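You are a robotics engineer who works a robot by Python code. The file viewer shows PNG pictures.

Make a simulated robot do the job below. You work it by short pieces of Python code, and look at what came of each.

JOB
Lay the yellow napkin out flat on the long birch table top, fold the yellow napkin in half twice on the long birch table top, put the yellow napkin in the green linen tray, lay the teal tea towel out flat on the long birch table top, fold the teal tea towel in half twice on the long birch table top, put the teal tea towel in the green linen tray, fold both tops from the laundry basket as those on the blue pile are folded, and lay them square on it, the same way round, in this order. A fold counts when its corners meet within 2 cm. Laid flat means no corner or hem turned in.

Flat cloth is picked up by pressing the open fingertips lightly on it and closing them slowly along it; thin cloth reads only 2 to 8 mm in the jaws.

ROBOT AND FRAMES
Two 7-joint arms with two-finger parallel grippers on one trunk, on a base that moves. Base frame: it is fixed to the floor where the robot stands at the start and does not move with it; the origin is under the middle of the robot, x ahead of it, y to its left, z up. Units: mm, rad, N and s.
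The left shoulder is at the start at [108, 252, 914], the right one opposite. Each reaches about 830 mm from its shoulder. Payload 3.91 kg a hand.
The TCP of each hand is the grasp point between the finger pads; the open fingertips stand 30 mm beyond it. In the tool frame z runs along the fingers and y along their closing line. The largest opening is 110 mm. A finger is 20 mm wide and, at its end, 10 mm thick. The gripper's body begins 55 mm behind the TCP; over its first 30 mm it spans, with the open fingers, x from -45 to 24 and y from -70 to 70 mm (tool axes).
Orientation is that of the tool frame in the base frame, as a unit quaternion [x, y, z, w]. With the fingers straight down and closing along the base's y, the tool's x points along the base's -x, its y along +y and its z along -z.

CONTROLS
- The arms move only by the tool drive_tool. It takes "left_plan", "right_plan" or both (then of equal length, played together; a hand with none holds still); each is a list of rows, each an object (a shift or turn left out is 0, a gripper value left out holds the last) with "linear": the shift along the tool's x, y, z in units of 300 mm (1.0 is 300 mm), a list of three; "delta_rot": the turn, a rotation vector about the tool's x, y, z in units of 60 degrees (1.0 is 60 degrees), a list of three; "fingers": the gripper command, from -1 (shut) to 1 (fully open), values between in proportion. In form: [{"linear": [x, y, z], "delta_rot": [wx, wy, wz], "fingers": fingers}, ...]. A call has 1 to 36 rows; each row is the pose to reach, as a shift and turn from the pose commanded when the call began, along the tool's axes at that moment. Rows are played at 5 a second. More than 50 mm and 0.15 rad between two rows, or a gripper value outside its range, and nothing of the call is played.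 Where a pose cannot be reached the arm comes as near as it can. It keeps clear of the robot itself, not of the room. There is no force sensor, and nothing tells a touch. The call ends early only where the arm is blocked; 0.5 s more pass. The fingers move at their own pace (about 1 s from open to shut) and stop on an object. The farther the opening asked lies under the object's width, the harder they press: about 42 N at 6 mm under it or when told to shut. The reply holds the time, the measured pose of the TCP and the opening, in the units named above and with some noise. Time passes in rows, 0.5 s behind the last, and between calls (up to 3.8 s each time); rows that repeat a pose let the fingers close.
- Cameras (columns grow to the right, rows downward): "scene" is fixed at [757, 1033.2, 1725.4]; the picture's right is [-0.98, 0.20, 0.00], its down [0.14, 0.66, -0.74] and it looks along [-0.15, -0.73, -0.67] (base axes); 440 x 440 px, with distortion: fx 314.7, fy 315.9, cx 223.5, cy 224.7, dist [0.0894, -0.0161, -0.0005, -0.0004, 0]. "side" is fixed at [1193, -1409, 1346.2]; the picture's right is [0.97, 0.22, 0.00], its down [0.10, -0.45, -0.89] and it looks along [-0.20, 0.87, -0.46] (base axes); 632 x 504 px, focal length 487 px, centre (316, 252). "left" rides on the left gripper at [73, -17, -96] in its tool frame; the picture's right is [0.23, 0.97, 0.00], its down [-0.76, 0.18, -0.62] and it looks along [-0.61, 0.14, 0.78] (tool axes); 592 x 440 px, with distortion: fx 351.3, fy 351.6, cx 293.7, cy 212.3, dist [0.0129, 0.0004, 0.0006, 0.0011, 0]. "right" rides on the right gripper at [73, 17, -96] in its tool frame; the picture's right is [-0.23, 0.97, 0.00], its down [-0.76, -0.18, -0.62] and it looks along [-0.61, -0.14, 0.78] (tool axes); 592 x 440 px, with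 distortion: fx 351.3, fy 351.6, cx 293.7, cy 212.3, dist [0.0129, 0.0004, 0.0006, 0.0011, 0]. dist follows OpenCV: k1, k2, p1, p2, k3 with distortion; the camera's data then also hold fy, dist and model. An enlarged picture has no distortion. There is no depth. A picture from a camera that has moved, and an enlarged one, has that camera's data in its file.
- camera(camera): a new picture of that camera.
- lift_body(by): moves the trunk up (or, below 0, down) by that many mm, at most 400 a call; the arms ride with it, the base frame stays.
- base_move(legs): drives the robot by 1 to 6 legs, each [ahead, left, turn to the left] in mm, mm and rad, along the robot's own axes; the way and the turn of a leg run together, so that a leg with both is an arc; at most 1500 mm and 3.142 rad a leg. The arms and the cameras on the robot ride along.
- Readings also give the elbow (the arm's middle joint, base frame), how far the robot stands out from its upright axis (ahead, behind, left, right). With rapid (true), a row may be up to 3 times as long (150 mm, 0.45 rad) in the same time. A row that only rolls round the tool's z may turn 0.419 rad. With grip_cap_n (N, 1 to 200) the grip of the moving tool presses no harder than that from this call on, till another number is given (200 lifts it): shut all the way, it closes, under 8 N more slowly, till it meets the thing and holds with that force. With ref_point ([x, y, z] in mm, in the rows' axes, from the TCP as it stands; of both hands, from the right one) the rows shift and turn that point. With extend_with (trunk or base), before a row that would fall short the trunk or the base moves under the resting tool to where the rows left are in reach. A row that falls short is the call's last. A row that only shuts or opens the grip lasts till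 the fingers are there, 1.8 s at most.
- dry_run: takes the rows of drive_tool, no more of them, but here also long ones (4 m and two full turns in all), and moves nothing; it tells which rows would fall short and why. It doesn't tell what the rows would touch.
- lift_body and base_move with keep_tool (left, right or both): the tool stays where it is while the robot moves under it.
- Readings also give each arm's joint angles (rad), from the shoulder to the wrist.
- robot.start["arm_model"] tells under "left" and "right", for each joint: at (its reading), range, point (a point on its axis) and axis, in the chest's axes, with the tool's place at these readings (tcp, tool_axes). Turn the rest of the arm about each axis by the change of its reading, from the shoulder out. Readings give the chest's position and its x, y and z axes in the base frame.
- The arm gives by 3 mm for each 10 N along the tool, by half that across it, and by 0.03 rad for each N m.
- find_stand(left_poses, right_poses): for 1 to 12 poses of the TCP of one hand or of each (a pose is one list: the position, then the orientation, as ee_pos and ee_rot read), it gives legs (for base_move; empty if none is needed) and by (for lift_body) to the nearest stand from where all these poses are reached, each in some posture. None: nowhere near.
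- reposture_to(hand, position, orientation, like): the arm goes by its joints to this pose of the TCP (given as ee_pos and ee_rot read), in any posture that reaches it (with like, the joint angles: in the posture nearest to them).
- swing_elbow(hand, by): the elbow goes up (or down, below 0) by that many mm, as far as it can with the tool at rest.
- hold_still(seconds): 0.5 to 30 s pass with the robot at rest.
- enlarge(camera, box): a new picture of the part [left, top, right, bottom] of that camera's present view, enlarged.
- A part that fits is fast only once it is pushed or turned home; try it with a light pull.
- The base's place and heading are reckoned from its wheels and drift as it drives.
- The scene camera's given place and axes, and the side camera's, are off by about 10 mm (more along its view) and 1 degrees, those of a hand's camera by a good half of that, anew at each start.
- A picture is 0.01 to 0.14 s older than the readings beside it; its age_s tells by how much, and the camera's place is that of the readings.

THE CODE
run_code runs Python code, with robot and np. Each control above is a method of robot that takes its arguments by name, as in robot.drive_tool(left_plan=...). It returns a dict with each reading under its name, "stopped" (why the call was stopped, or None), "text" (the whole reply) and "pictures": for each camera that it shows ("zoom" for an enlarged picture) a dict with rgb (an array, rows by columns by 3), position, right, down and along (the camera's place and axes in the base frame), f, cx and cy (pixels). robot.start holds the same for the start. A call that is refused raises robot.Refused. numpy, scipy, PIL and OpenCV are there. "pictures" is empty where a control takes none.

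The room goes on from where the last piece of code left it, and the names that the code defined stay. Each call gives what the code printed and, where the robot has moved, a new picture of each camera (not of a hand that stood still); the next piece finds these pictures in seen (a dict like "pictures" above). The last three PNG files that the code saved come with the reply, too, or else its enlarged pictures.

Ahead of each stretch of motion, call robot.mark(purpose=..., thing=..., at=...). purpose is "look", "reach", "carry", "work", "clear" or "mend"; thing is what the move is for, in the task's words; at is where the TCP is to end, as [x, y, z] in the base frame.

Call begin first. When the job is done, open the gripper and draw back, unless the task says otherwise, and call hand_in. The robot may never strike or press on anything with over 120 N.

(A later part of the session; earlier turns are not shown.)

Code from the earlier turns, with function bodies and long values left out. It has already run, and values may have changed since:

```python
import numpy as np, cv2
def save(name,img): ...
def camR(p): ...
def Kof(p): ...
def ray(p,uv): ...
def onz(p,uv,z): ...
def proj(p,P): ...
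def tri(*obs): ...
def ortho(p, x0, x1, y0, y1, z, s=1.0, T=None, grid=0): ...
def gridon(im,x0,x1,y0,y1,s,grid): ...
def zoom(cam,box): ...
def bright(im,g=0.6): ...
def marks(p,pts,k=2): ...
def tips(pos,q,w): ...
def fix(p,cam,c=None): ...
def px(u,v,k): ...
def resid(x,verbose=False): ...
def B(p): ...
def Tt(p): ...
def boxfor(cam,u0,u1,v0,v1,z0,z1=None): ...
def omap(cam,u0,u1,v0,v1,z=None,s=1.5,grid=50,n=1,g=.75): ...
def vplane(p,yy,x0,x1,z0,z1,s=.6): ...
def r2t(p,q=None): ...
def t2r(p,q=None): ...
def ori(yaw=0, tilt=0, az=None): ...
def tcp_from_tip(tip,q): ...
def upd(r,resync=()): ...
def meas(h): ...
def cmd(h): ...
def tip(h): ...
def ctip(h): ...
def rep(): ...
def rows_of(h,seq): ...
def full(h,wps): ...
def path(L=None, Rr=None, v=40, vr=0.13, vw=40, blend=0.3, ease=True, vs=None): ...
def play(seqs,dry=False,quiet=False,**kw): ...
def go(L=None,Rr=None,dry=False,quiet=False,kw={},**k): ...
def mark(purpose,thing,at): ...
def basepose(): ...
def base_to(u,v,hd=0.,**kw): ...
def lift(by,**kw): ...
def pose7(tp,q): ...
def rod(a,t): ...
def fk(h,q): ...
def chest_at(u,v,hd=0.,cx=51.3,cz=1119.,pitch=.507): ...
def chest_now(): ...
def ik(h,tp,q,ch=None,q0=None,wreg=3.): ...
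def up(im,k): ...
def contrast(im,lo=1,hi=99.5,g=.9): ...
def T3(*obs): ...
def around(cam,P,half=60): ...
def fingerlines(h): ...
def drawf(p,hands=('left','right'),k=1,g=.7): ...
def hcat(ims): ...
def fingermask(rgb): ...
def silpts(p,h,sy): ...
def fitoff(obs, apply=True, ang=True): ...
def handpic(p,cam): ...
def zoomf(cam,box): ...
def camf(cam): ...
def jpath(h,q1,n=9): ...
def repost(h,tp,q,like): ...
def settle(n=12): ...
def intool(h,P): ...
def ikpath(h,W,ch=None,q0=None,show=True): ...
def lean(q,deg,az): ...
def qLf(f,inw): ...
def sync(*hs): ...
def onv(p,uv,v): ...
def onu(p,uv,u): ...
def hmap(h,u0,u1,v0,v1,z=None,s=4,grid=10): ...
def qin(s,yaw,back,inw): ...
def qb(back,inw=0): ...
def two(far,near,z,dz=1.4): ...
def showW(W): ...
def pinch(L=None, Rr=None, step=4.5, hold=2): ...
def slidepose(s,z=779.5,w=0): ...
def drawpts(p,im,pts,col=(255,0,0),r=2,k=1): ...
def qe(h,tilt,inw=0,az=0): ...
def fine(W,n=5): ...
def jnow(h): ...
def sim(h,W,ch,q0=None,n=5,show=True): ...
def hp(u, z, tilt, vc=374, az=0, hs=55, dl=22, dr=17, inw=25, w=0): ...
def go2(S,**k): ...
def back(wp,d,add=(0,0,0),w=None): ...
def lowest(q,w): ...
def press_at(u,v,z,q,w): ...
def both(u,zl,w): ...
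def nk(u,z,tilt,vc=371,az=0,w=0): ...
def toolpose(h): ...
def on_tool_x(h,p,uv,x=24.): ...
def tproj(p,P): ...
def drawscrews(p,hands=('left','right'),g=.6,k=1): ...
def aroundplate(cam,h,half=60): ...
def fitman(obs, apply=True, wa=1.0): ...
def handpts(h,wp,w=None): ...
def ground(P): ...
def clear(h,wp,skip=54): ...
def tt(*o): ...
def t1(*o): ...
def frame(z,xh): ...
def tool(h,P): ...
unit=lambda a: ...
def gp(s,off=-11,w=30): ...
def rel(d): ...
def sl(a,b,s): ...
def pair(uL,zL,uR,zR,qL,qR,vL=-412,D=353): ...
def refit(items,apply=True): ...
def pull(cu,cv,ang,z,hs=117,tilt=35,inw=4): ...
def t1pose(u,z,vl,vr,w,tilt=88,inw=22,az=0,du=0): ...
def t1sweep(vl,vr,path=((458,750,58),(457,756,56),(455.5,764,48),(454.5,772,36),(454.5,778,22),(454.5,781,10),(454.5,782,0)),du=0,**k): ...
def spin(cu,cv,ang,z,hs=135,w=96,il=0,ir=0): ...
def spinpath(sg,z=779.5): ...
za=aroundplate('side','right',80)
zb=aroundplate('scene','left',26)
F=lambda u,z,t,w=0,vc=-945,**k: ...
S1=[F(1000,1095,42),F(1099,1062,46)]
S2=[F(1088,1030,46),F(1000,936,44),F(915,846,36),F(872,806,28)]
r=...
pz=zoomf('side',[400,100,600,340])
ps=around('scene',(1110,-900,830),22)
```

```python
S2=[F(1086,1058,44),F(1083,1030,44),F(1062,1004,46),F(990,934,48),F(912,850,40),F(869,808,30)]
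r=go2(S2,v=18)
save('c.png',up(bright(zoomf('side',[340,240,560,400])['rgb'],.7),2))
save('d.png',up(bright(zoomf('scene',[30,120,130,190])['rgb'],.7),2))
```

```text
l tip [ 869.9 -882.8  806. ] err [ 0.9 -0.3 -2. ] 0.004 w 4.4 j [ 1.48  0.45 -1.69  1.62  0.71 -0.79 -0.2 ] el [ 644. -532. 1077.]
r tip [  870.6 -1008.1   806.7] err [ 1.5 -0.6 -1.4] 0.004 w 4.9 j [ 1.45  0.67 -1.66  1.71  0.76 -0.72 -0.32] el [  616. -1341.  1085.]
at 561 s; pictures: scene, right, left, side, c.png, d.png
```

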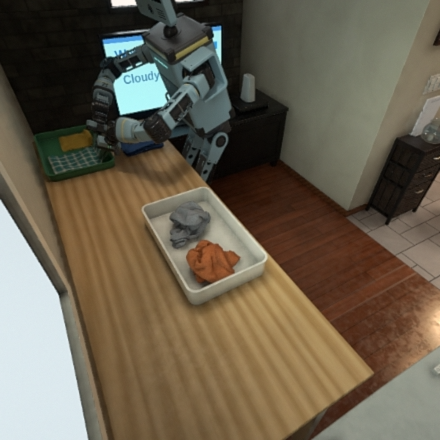

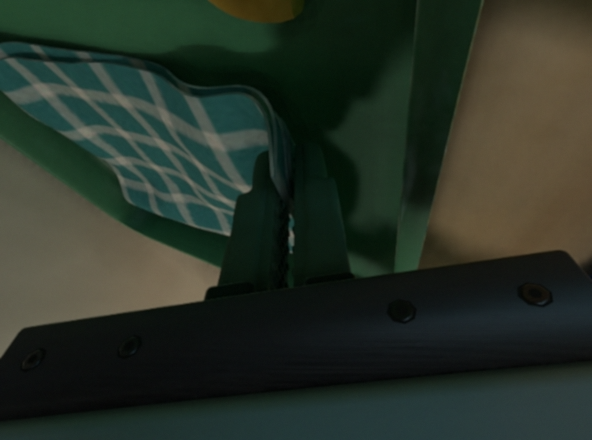

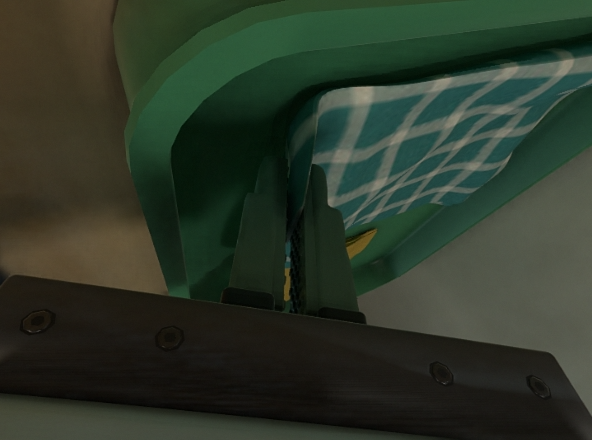

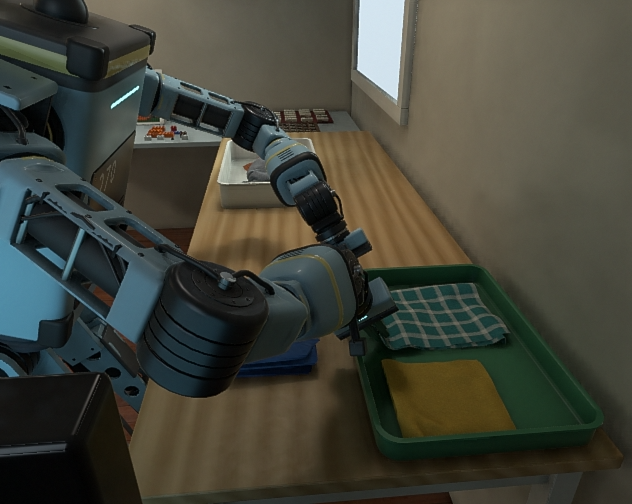

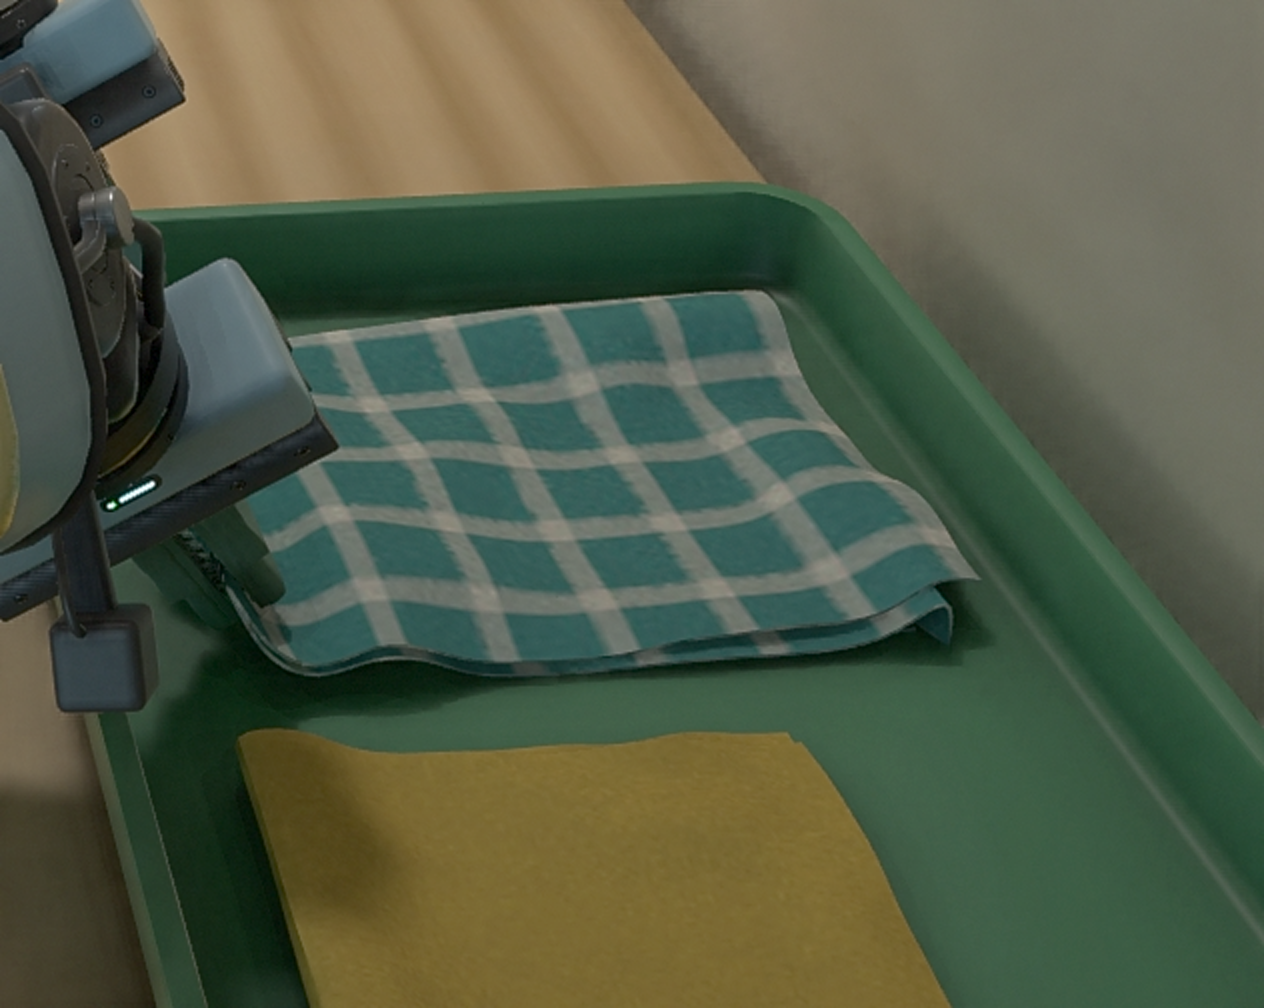

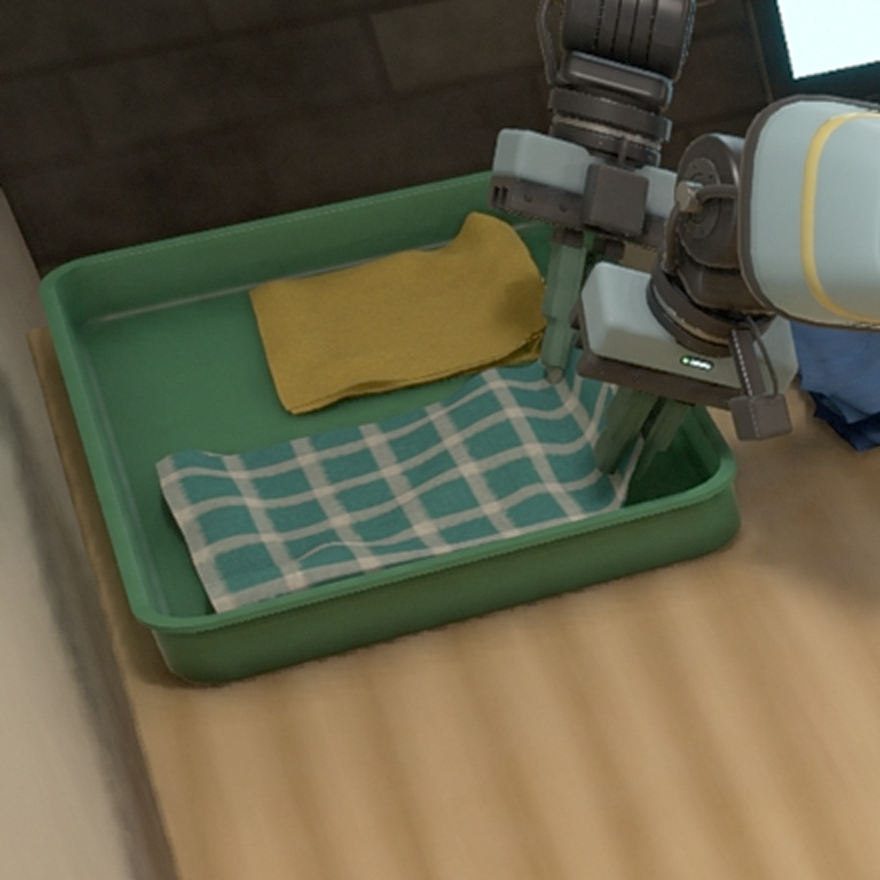

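```python
pz=around('side',(1070,-1035,792),26); save('c.png',up(bright(pz['rgb'],.6),2))
ps=around('scene',(1085,-950,792),16); save('d.png',up(bright(ps['rgb'],.6),2))
```

```text
at 561 s; pictures: c.png, d.png
```

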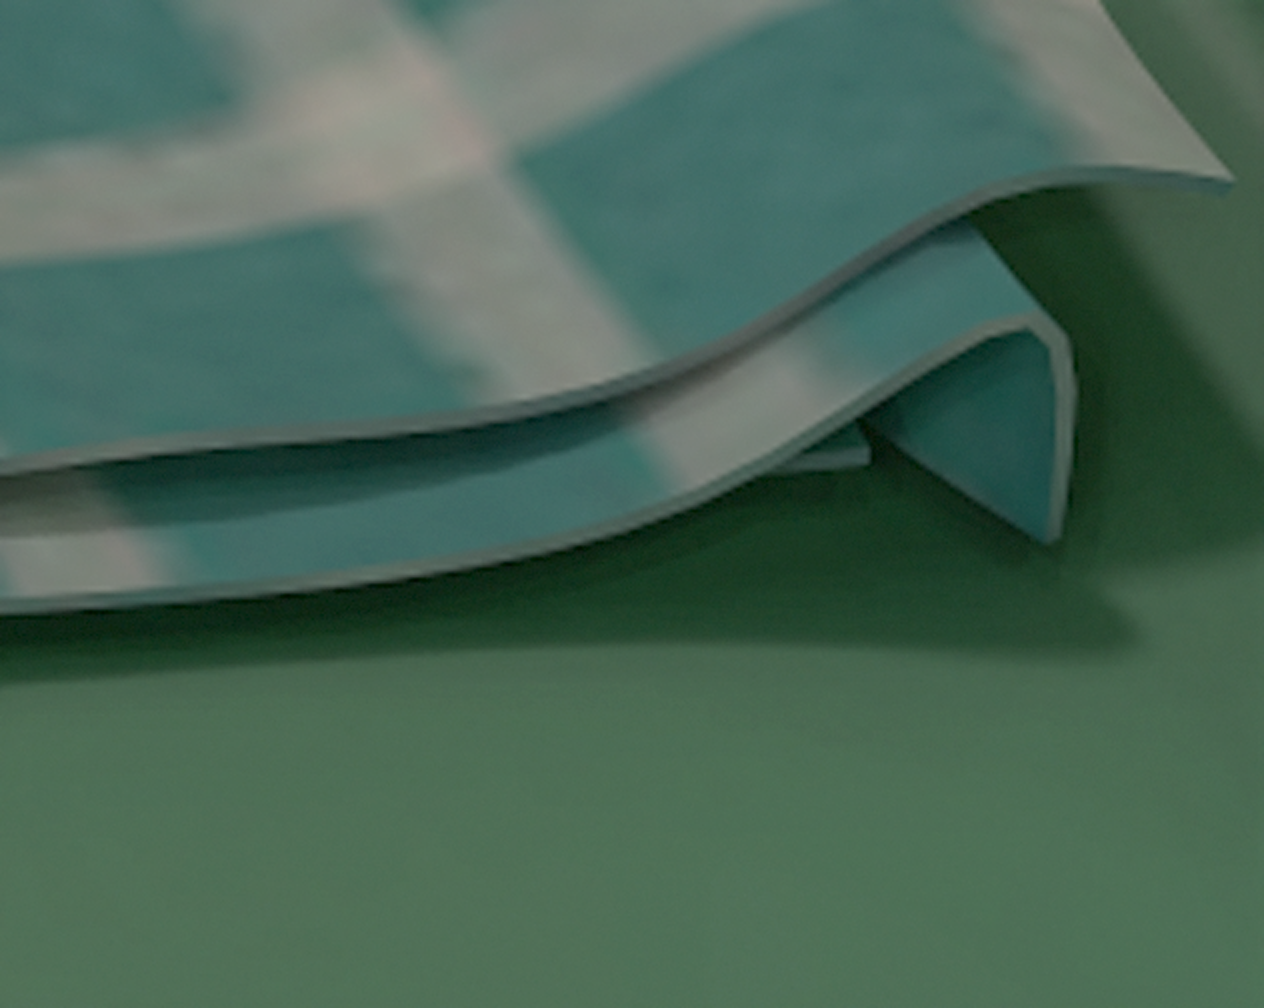

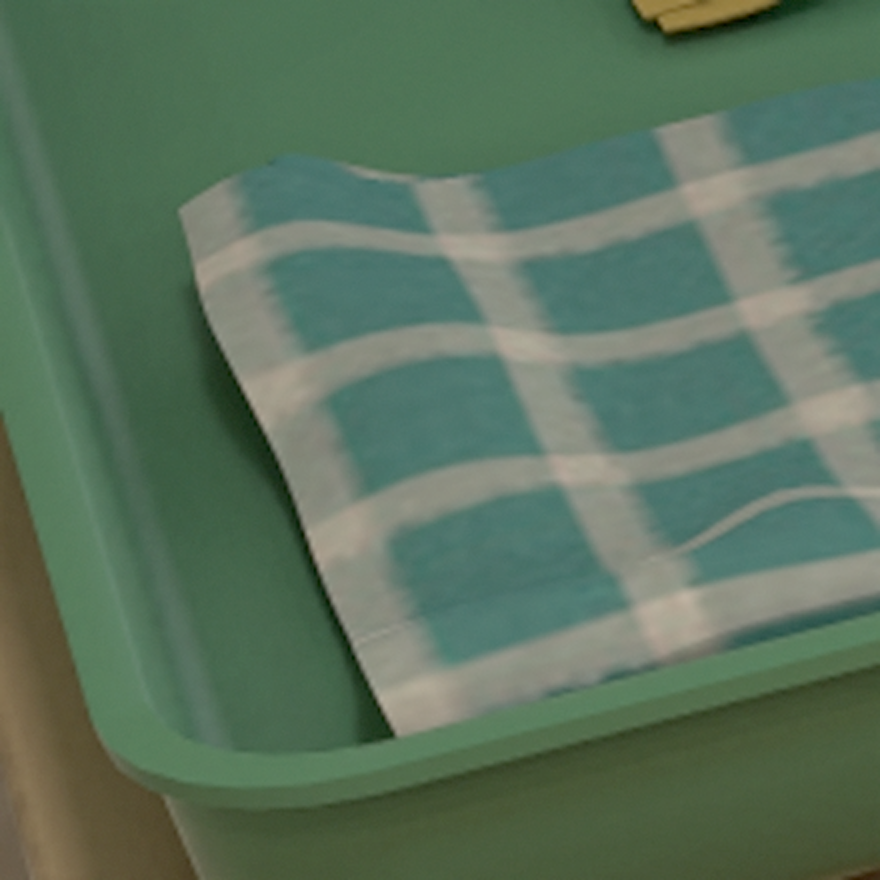

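```python
mark('mend','teal tea towel',(832,-882,845))
S3=[F(858,832,34),F(832,846,38)]
for s in S3: print(clear('left',s[0]),clear('right',s[1]))
r=go2(S3,v=12)
pz=around('side',(1040,-1035,792),30); save('c.png',up(bright(pz['rgb'],.6),2))
save('d.png',up(bright(zoomf('scene',[30,130,110,190])['rgb'],.7),2))
```

```text
(38.3, 28.5, array([ 823., -856.,  855.])) (38.3, 28.5, array([  823., -1034.,   855.]))
(13.8, 28.7, array([ 812., -864.,  855.])) (13.8, 28.7, array([  812., -1026.,   855.]))
l tip [ 830.8 -882.5  845.6] err [-1.3 -0.1 -0.5] 0.006 w 4.4 j [ 1.44  0.53 -1.65  1.88  0.43 -0.95 -0.03] el [ 630. -509. 1072.]
r tip [  833.  -1007.5   845.7] err [ 1.   0.  -0.3] 0.004 w 4.9 j [ 1.4   0.77 -1.62  1.98  0.46 -0.84 -0.13] el [  594. -1368.  1086.]
at 563 s; pictures: scene, right, left, side, c.png, d.png
```

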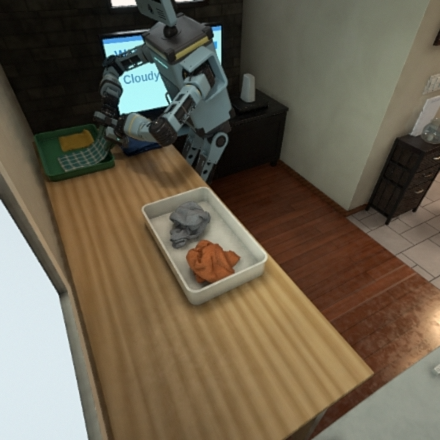

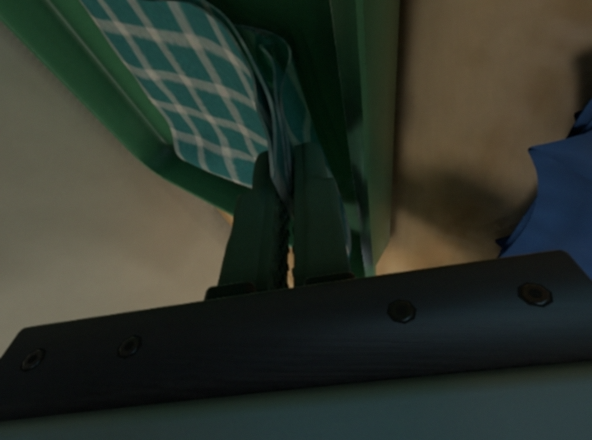

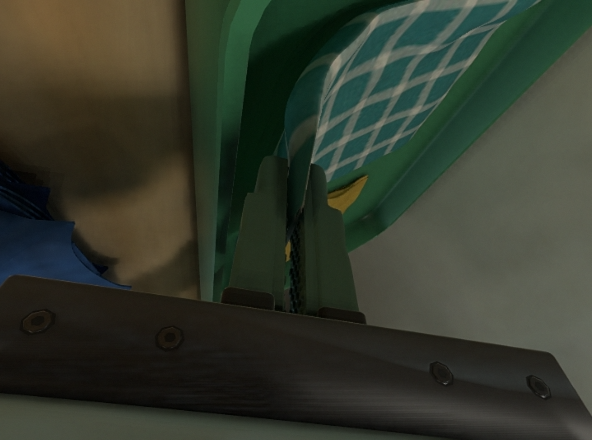

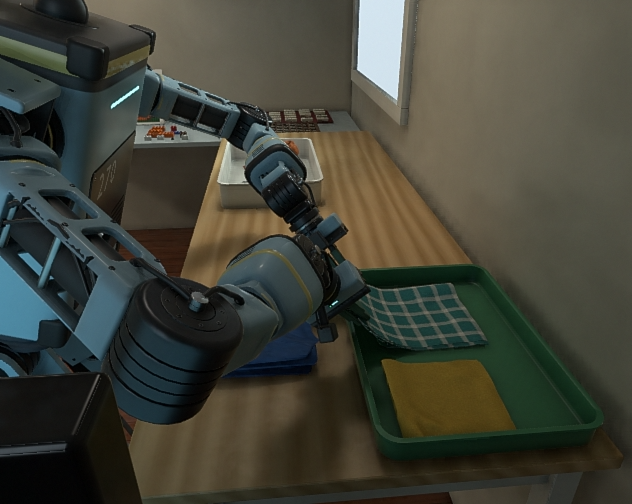

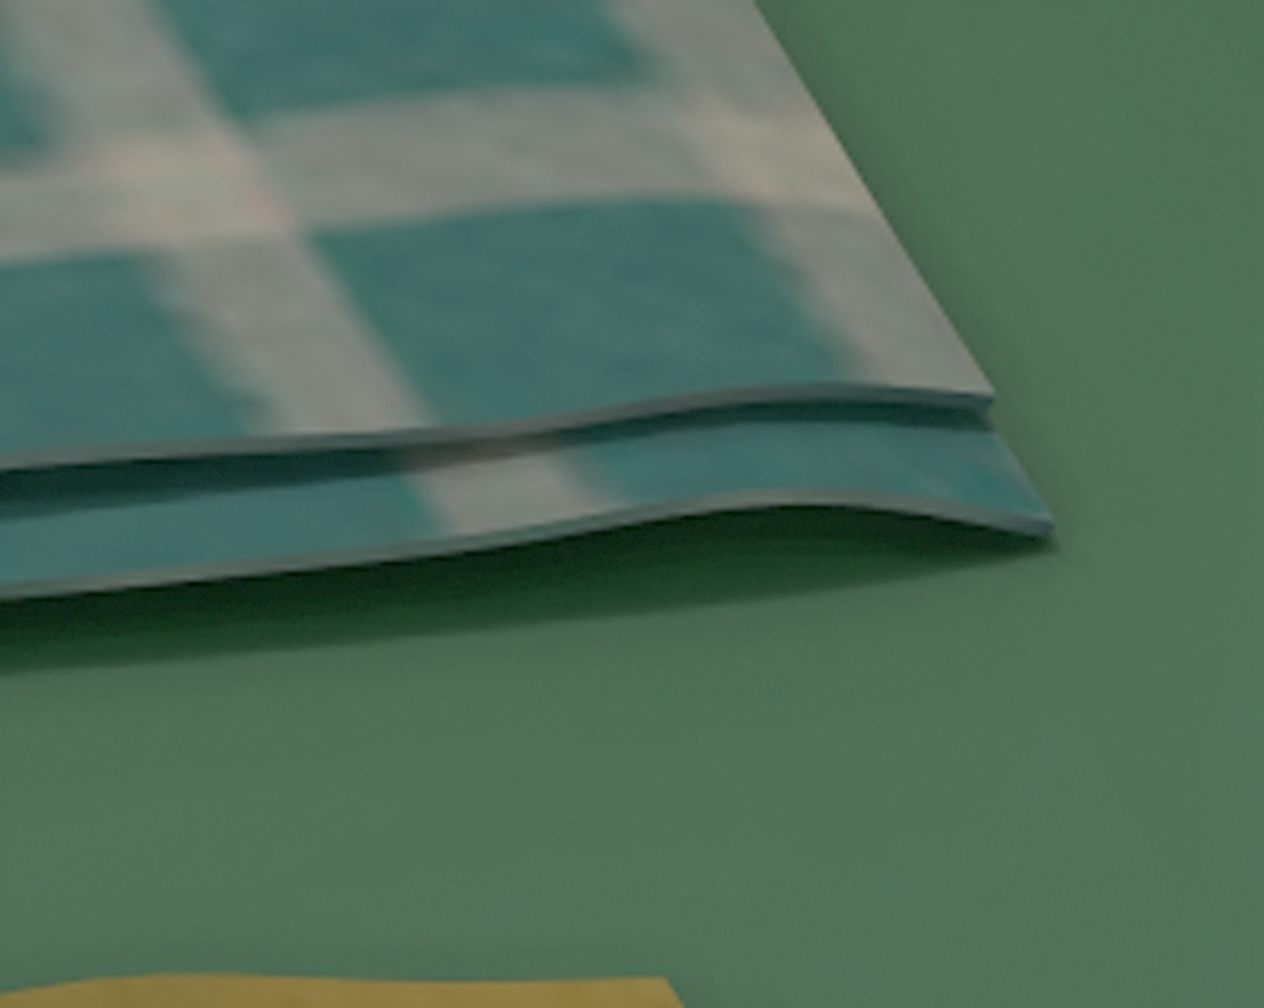

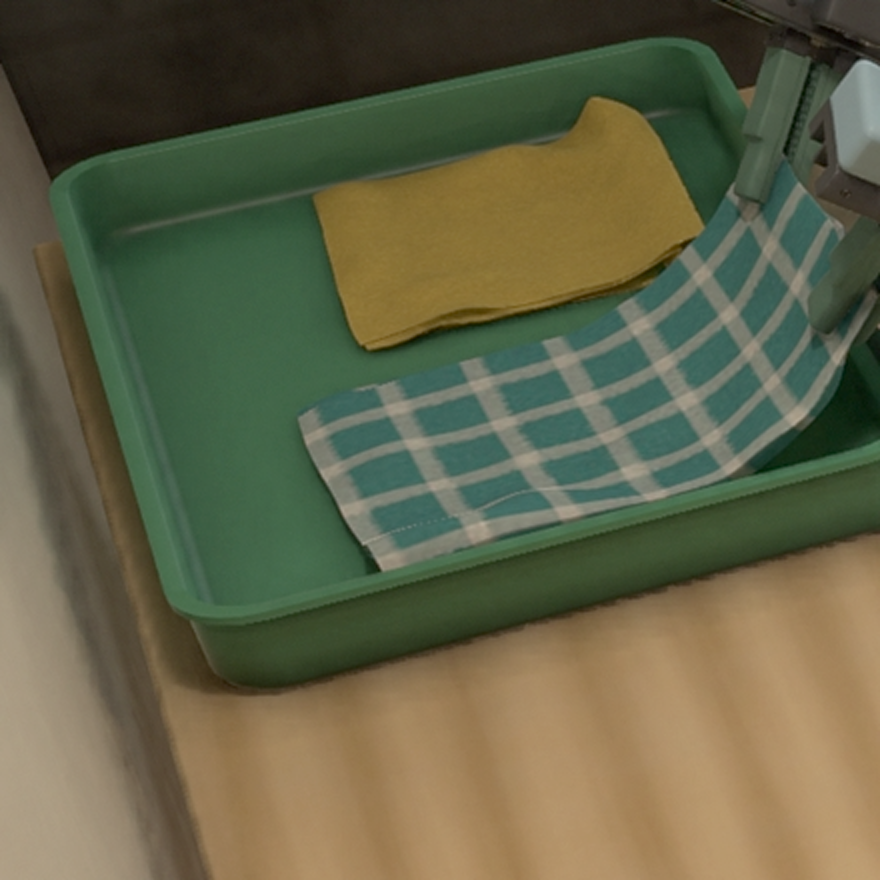

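```python
save('c.png',up(bright(zoomf('right',[140,0,340,150])['rgb'],.5),2))
pz=zoomf('side',[360,300,500,365]); save('d.png',up(bright(pz['rgb'],.6),2))
```

```text
at 563 s; pictures: c.png, d.png
```

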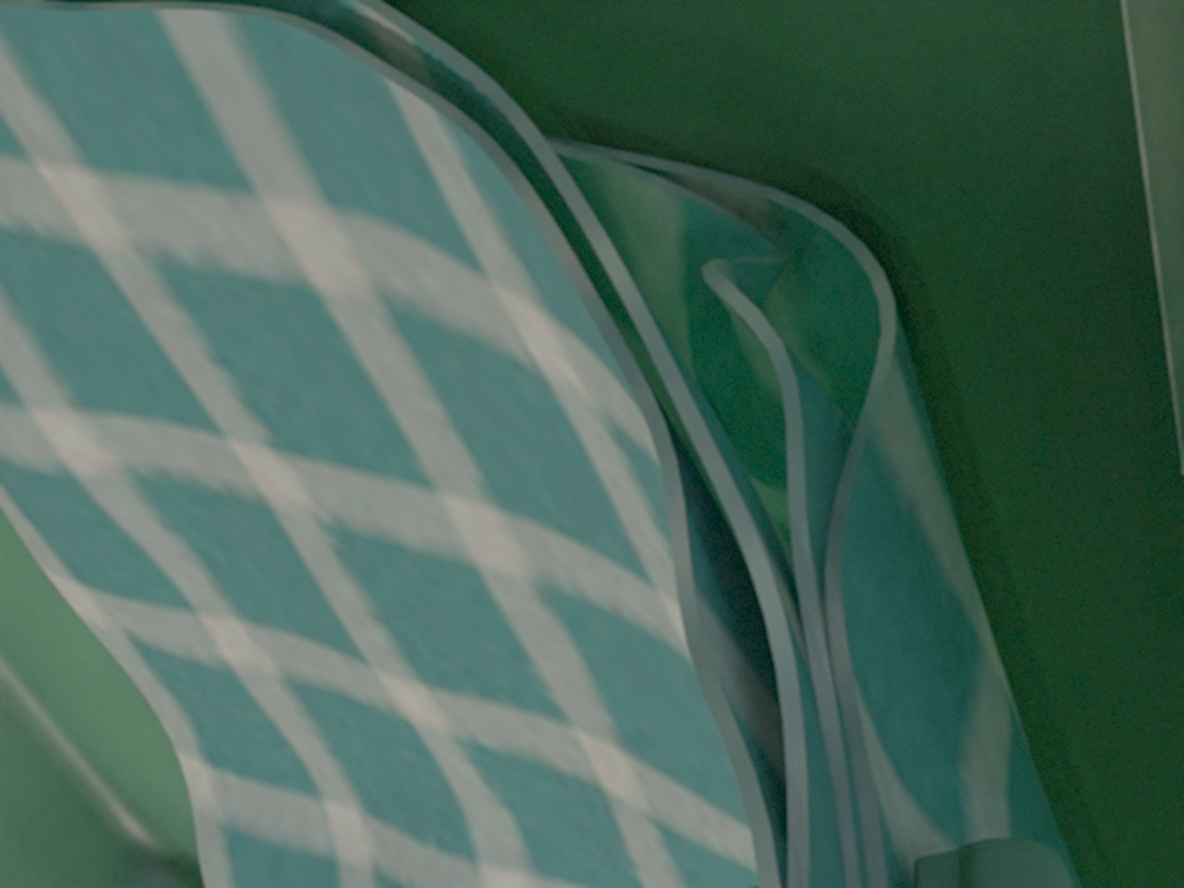

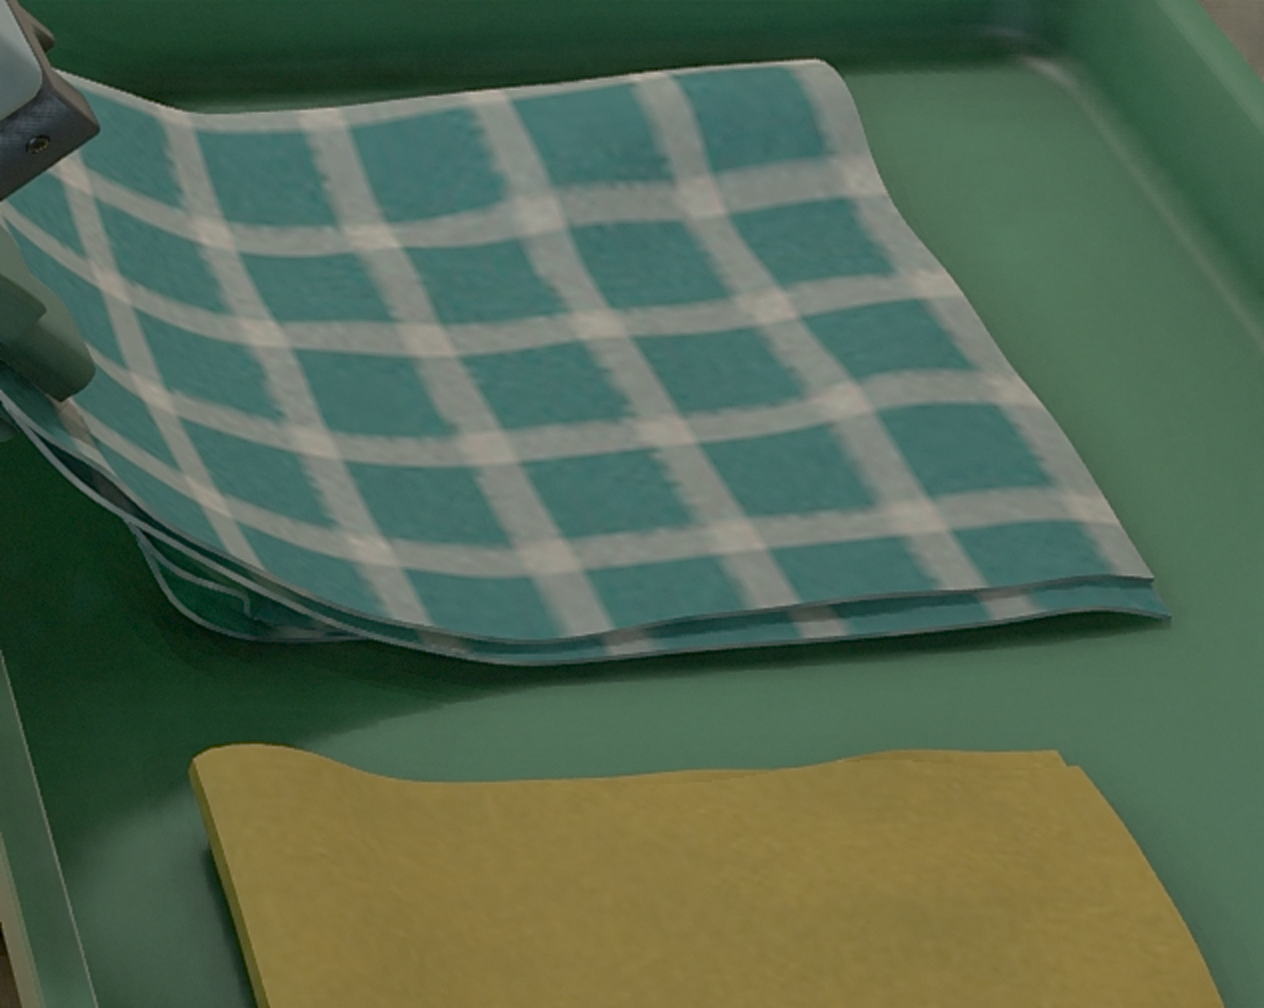

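```python
mark('mend','teal tea towel',(1082,-882,1045))
S=[F(895,925,38),F(975,1008,36),F(1020,1050,36),F(1080,1048,37)]
r=go2(S,dry=True,v=24)
if 'every row' in r['text']:
    r=go2(S,v=24)
    pz=zoomf('side',[440,240,560,360]); save('c.png',up(bright(pz['rgb'],.6),2))
    ps=around('scene',(1100,-900,820),22); save('d.png',up(bright(ps['rgb'],.7),2))
```

```text
dry 16 rows: every row is in reach
l tip [1080.6 -883.  1046.8] err [ 0.5 -0.4 -1.3] 0.006 w 4.4 j [ 1.84  0.12 -1.41  0.78  1.38 -0.9  -1.04] el [ 695. -641. 1196.]
r tip [ 1080.6 -1007.4  1047.6] err [ 0.8  0.1 -0.3] 0.006 w 4.9 j [ 1.83  0.34 -1.41  0.93  1.44 -0.91 -1.11] el [  691. -1238.  1195.]
at 569 s; pictures: scene, right, left, side, c.png, d.png
```

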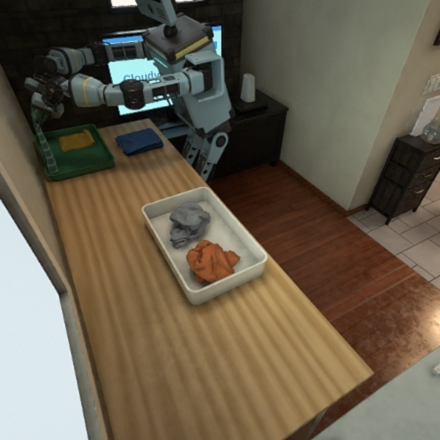

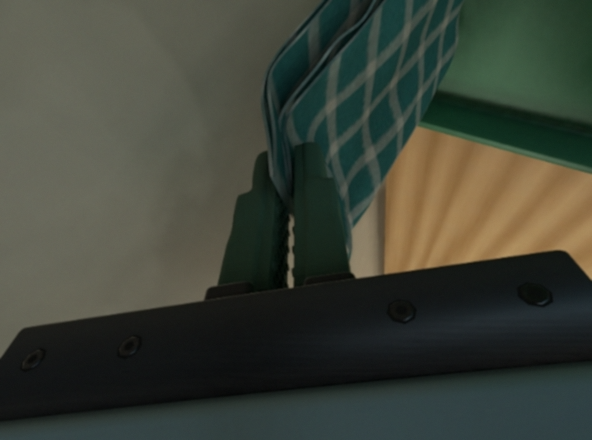

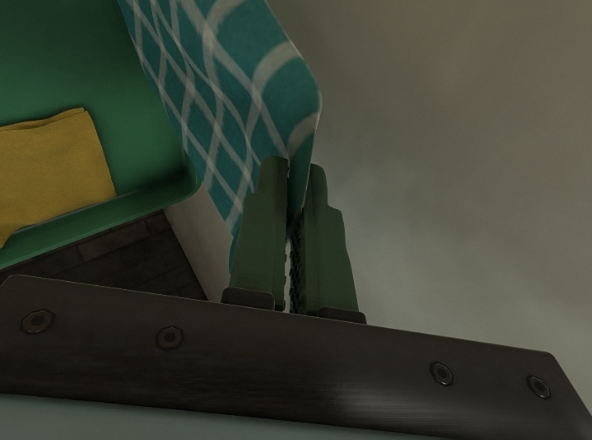

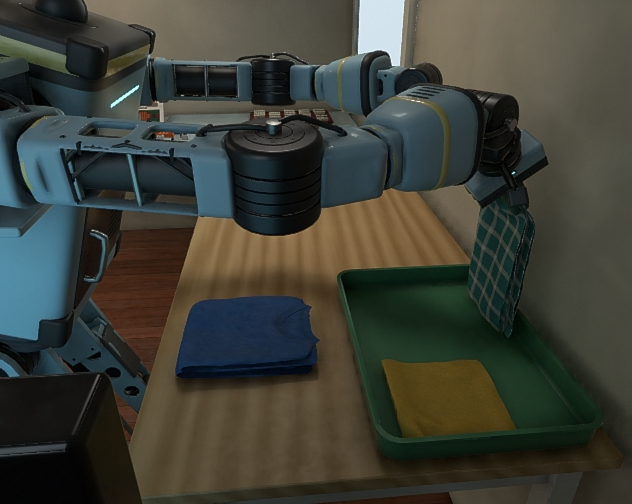

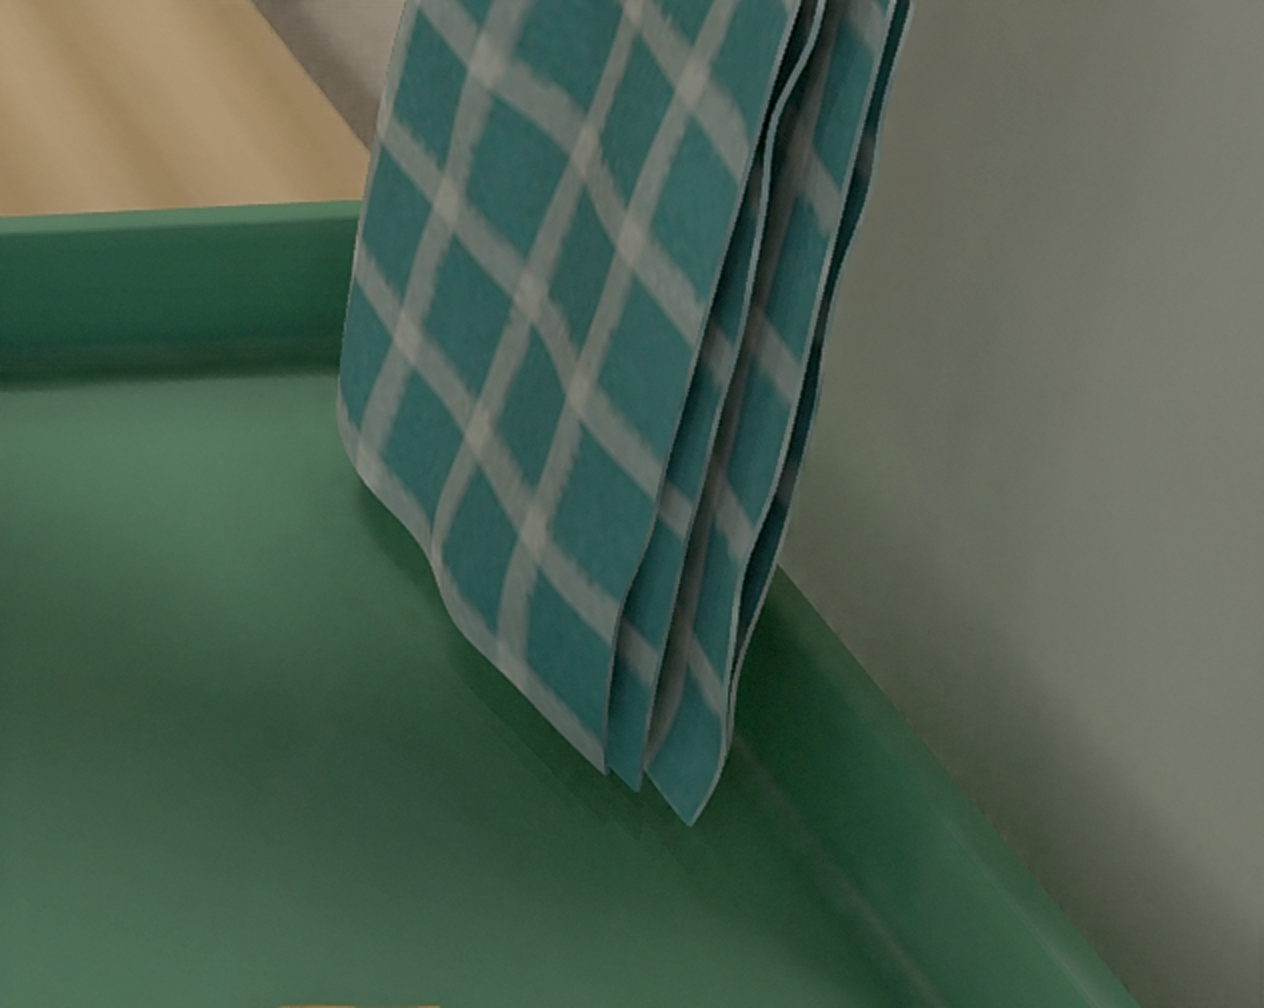

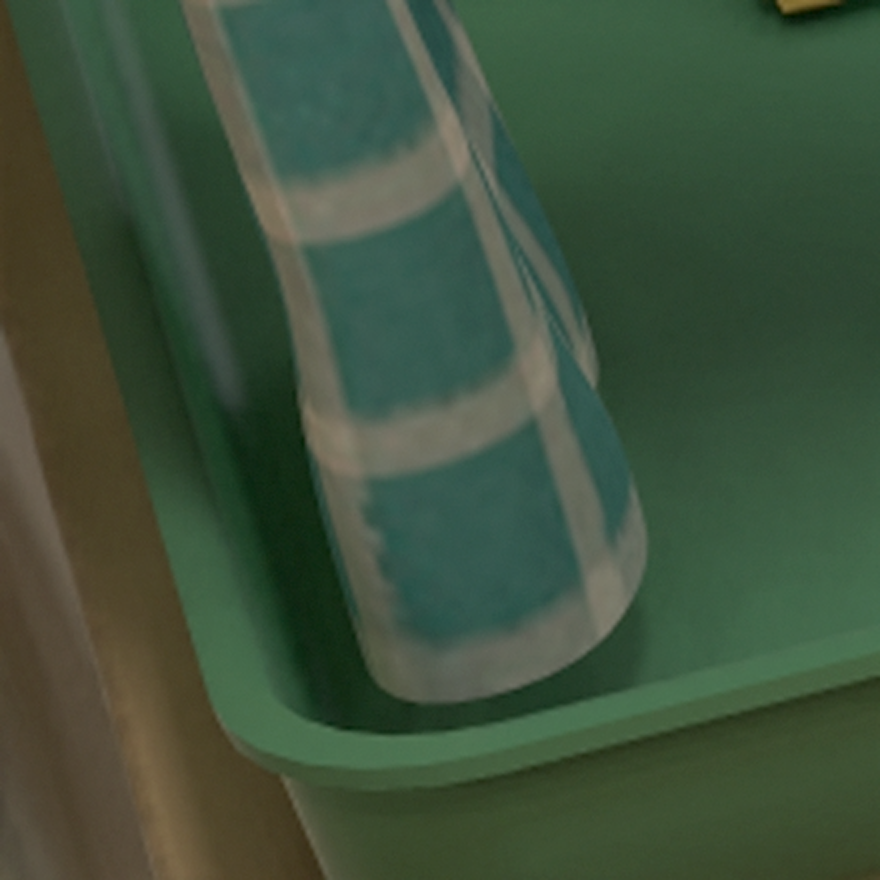

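```python
for p,v in (((607,773),-1029),((638,790),-1029),((692,825),-1038),((345,430),-850)): print(p,np.round(onv(pz,(p[0]/2,p[1]/2),v)))
for p in ((440,700),(640,570),(380,670)): print(np.round(onv(ps,(p[0]/2,p[1]/2),-853)))
```

```text
(607, 773) [ 1079. -1029.   812.]
(638, 790) [ 1086. -1029.   807.]
(692, 825) [ 1095. -1038.   804.]
(345, 430) [1091. -850.  787.]
[1113. -853.  802.]
[1079. -853.  816.]
[1119. -853.  810.]
at 569 s; pictures: none, as the robot has not moved
```

```python
S=[F(1084,1036,37),F(1060,1026,37),F(1028,1017,38),F(995,1002,40)]
r=go2(S,v=12)
pz=zoomf('side',[420,260,540,370]); save('c.png',up(bright(pz['rgb'],.6),2))
```

```text
l tip [ 996.1 -882.5 1000.5] err [ 1.1  0.  -1.5] 0.004 w 4.4 j [ 1.79  0.39 -1.56  1.41  1.05 -0.84 -0.52] el [ 677. -554. 1174.]
r tip [  996.1 -1006.4  1001.9] err [ 1.2  1.1 -0. ] 0.006 w 4.9 j [ 1.79  0.59 -1.55  1.51  1.14 -0.81 -0.64] el [  658. -1318.  1178.]
at 572 s; pictures: scene, right, left, side, c.png
```

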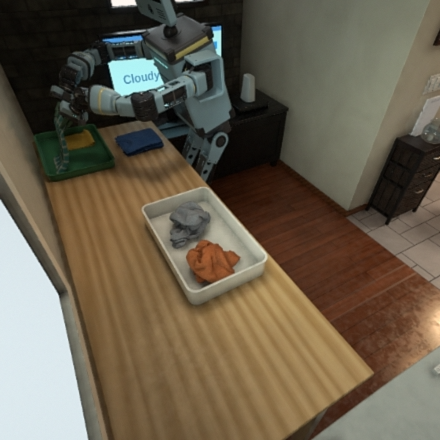

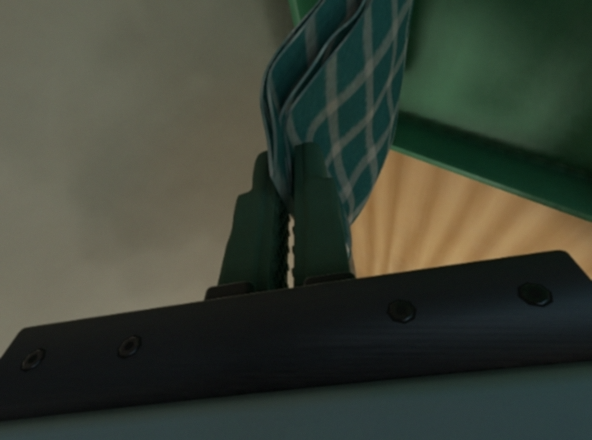

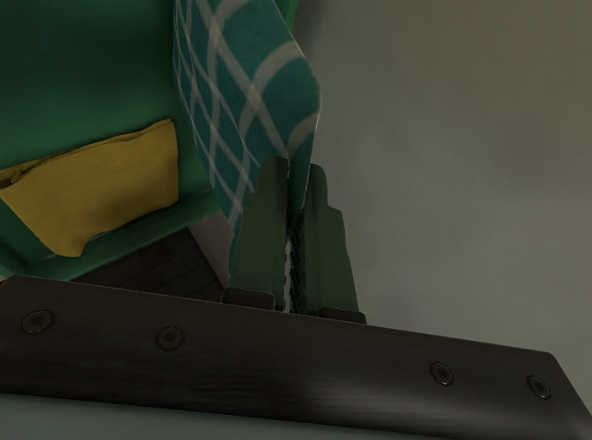

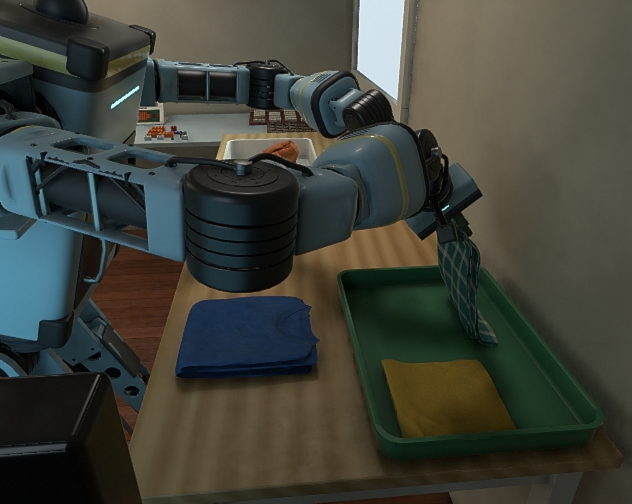

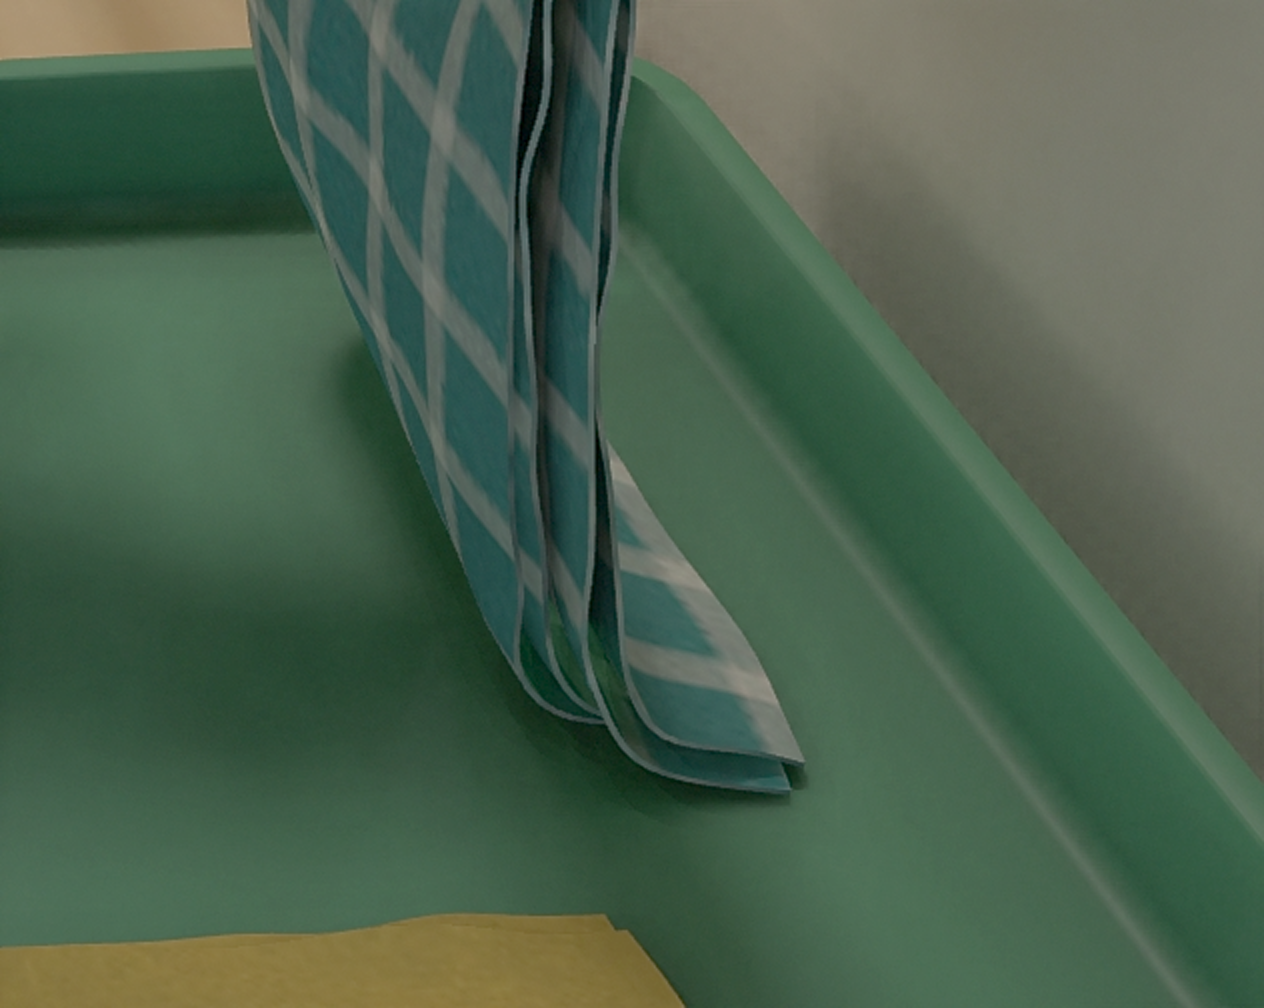

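```python
def oz(p,uv,z): return np.round(Tt(onz(p,uv,z)),1)
for p in ((585,721),(603,721),(790,793),(700,785),(803,764)): print(p,oz(pz,(p[0]/2,p[1]/2),786))
ps=around('scene',(1050,-930,800),22); save('d.png',up(bright(ps['rgb'],.7),2))
```

```text
(585, 721) [ 1048.  -1011.5   786. ]
(603, 721) [ 1051.7 -1011.8   786. ]
(790, 793) [ 1079.8 -1037.7   786. ]
(700, 785) [ 1063.  -1033.6   786. ]
(803, 764) [ 1086.2 -1029.2   786. ]
at 572 s; pictures: d.png
```

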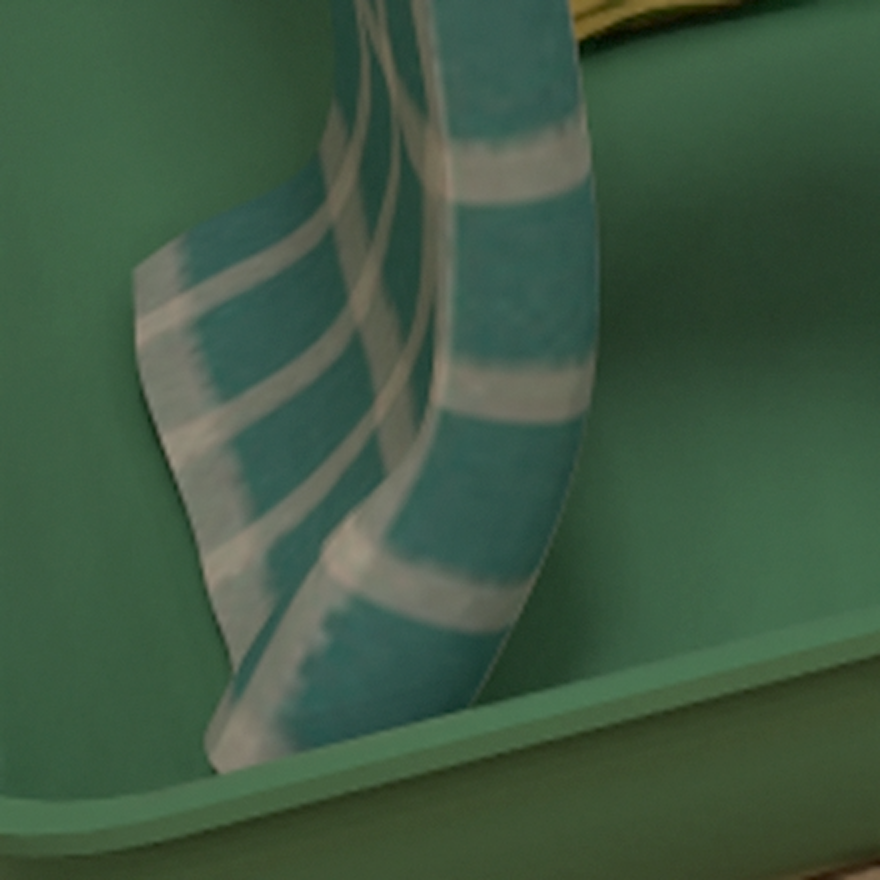

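```python
S=[F(980,996,62),F(962,988,82),F(935,965,84)]
r=go2(S,dry=True,v=14,vr=0.1)
if 'every row' in r['text']:
    r=go2(S,v=14,vr=0.1)
    pz=zoomf('side',[400,260,520,370]); save('c.png',up(bright(pz['rgb'],.6),2))
    ps=around('scene',(1040,-930,800),22); save('d.png',up(bright(ps['rgb'],.7),2))
```

```text
dry 11 rows: every row is in reach
l tip [ 936.9 -883.1  962.6] err [ 2.  -0.5 -2.3] 0.006 w 4.4 j [ 1.3   0.5  -1.5   1.74 -0.52 -0.86  0.11] el [ 616. -519. 1037.]
r tip [  935.  -1007.1   966.6] err [-0.1  0.5  1.6] 0.003 w 4.9 j [ 1.13  0.7  -1.29  1.84 -0.54 -0.71  0.04] el [  572. -1350.  1027.]
at 577 s; pictures: scene, right, left, side, c.png, d.png
```

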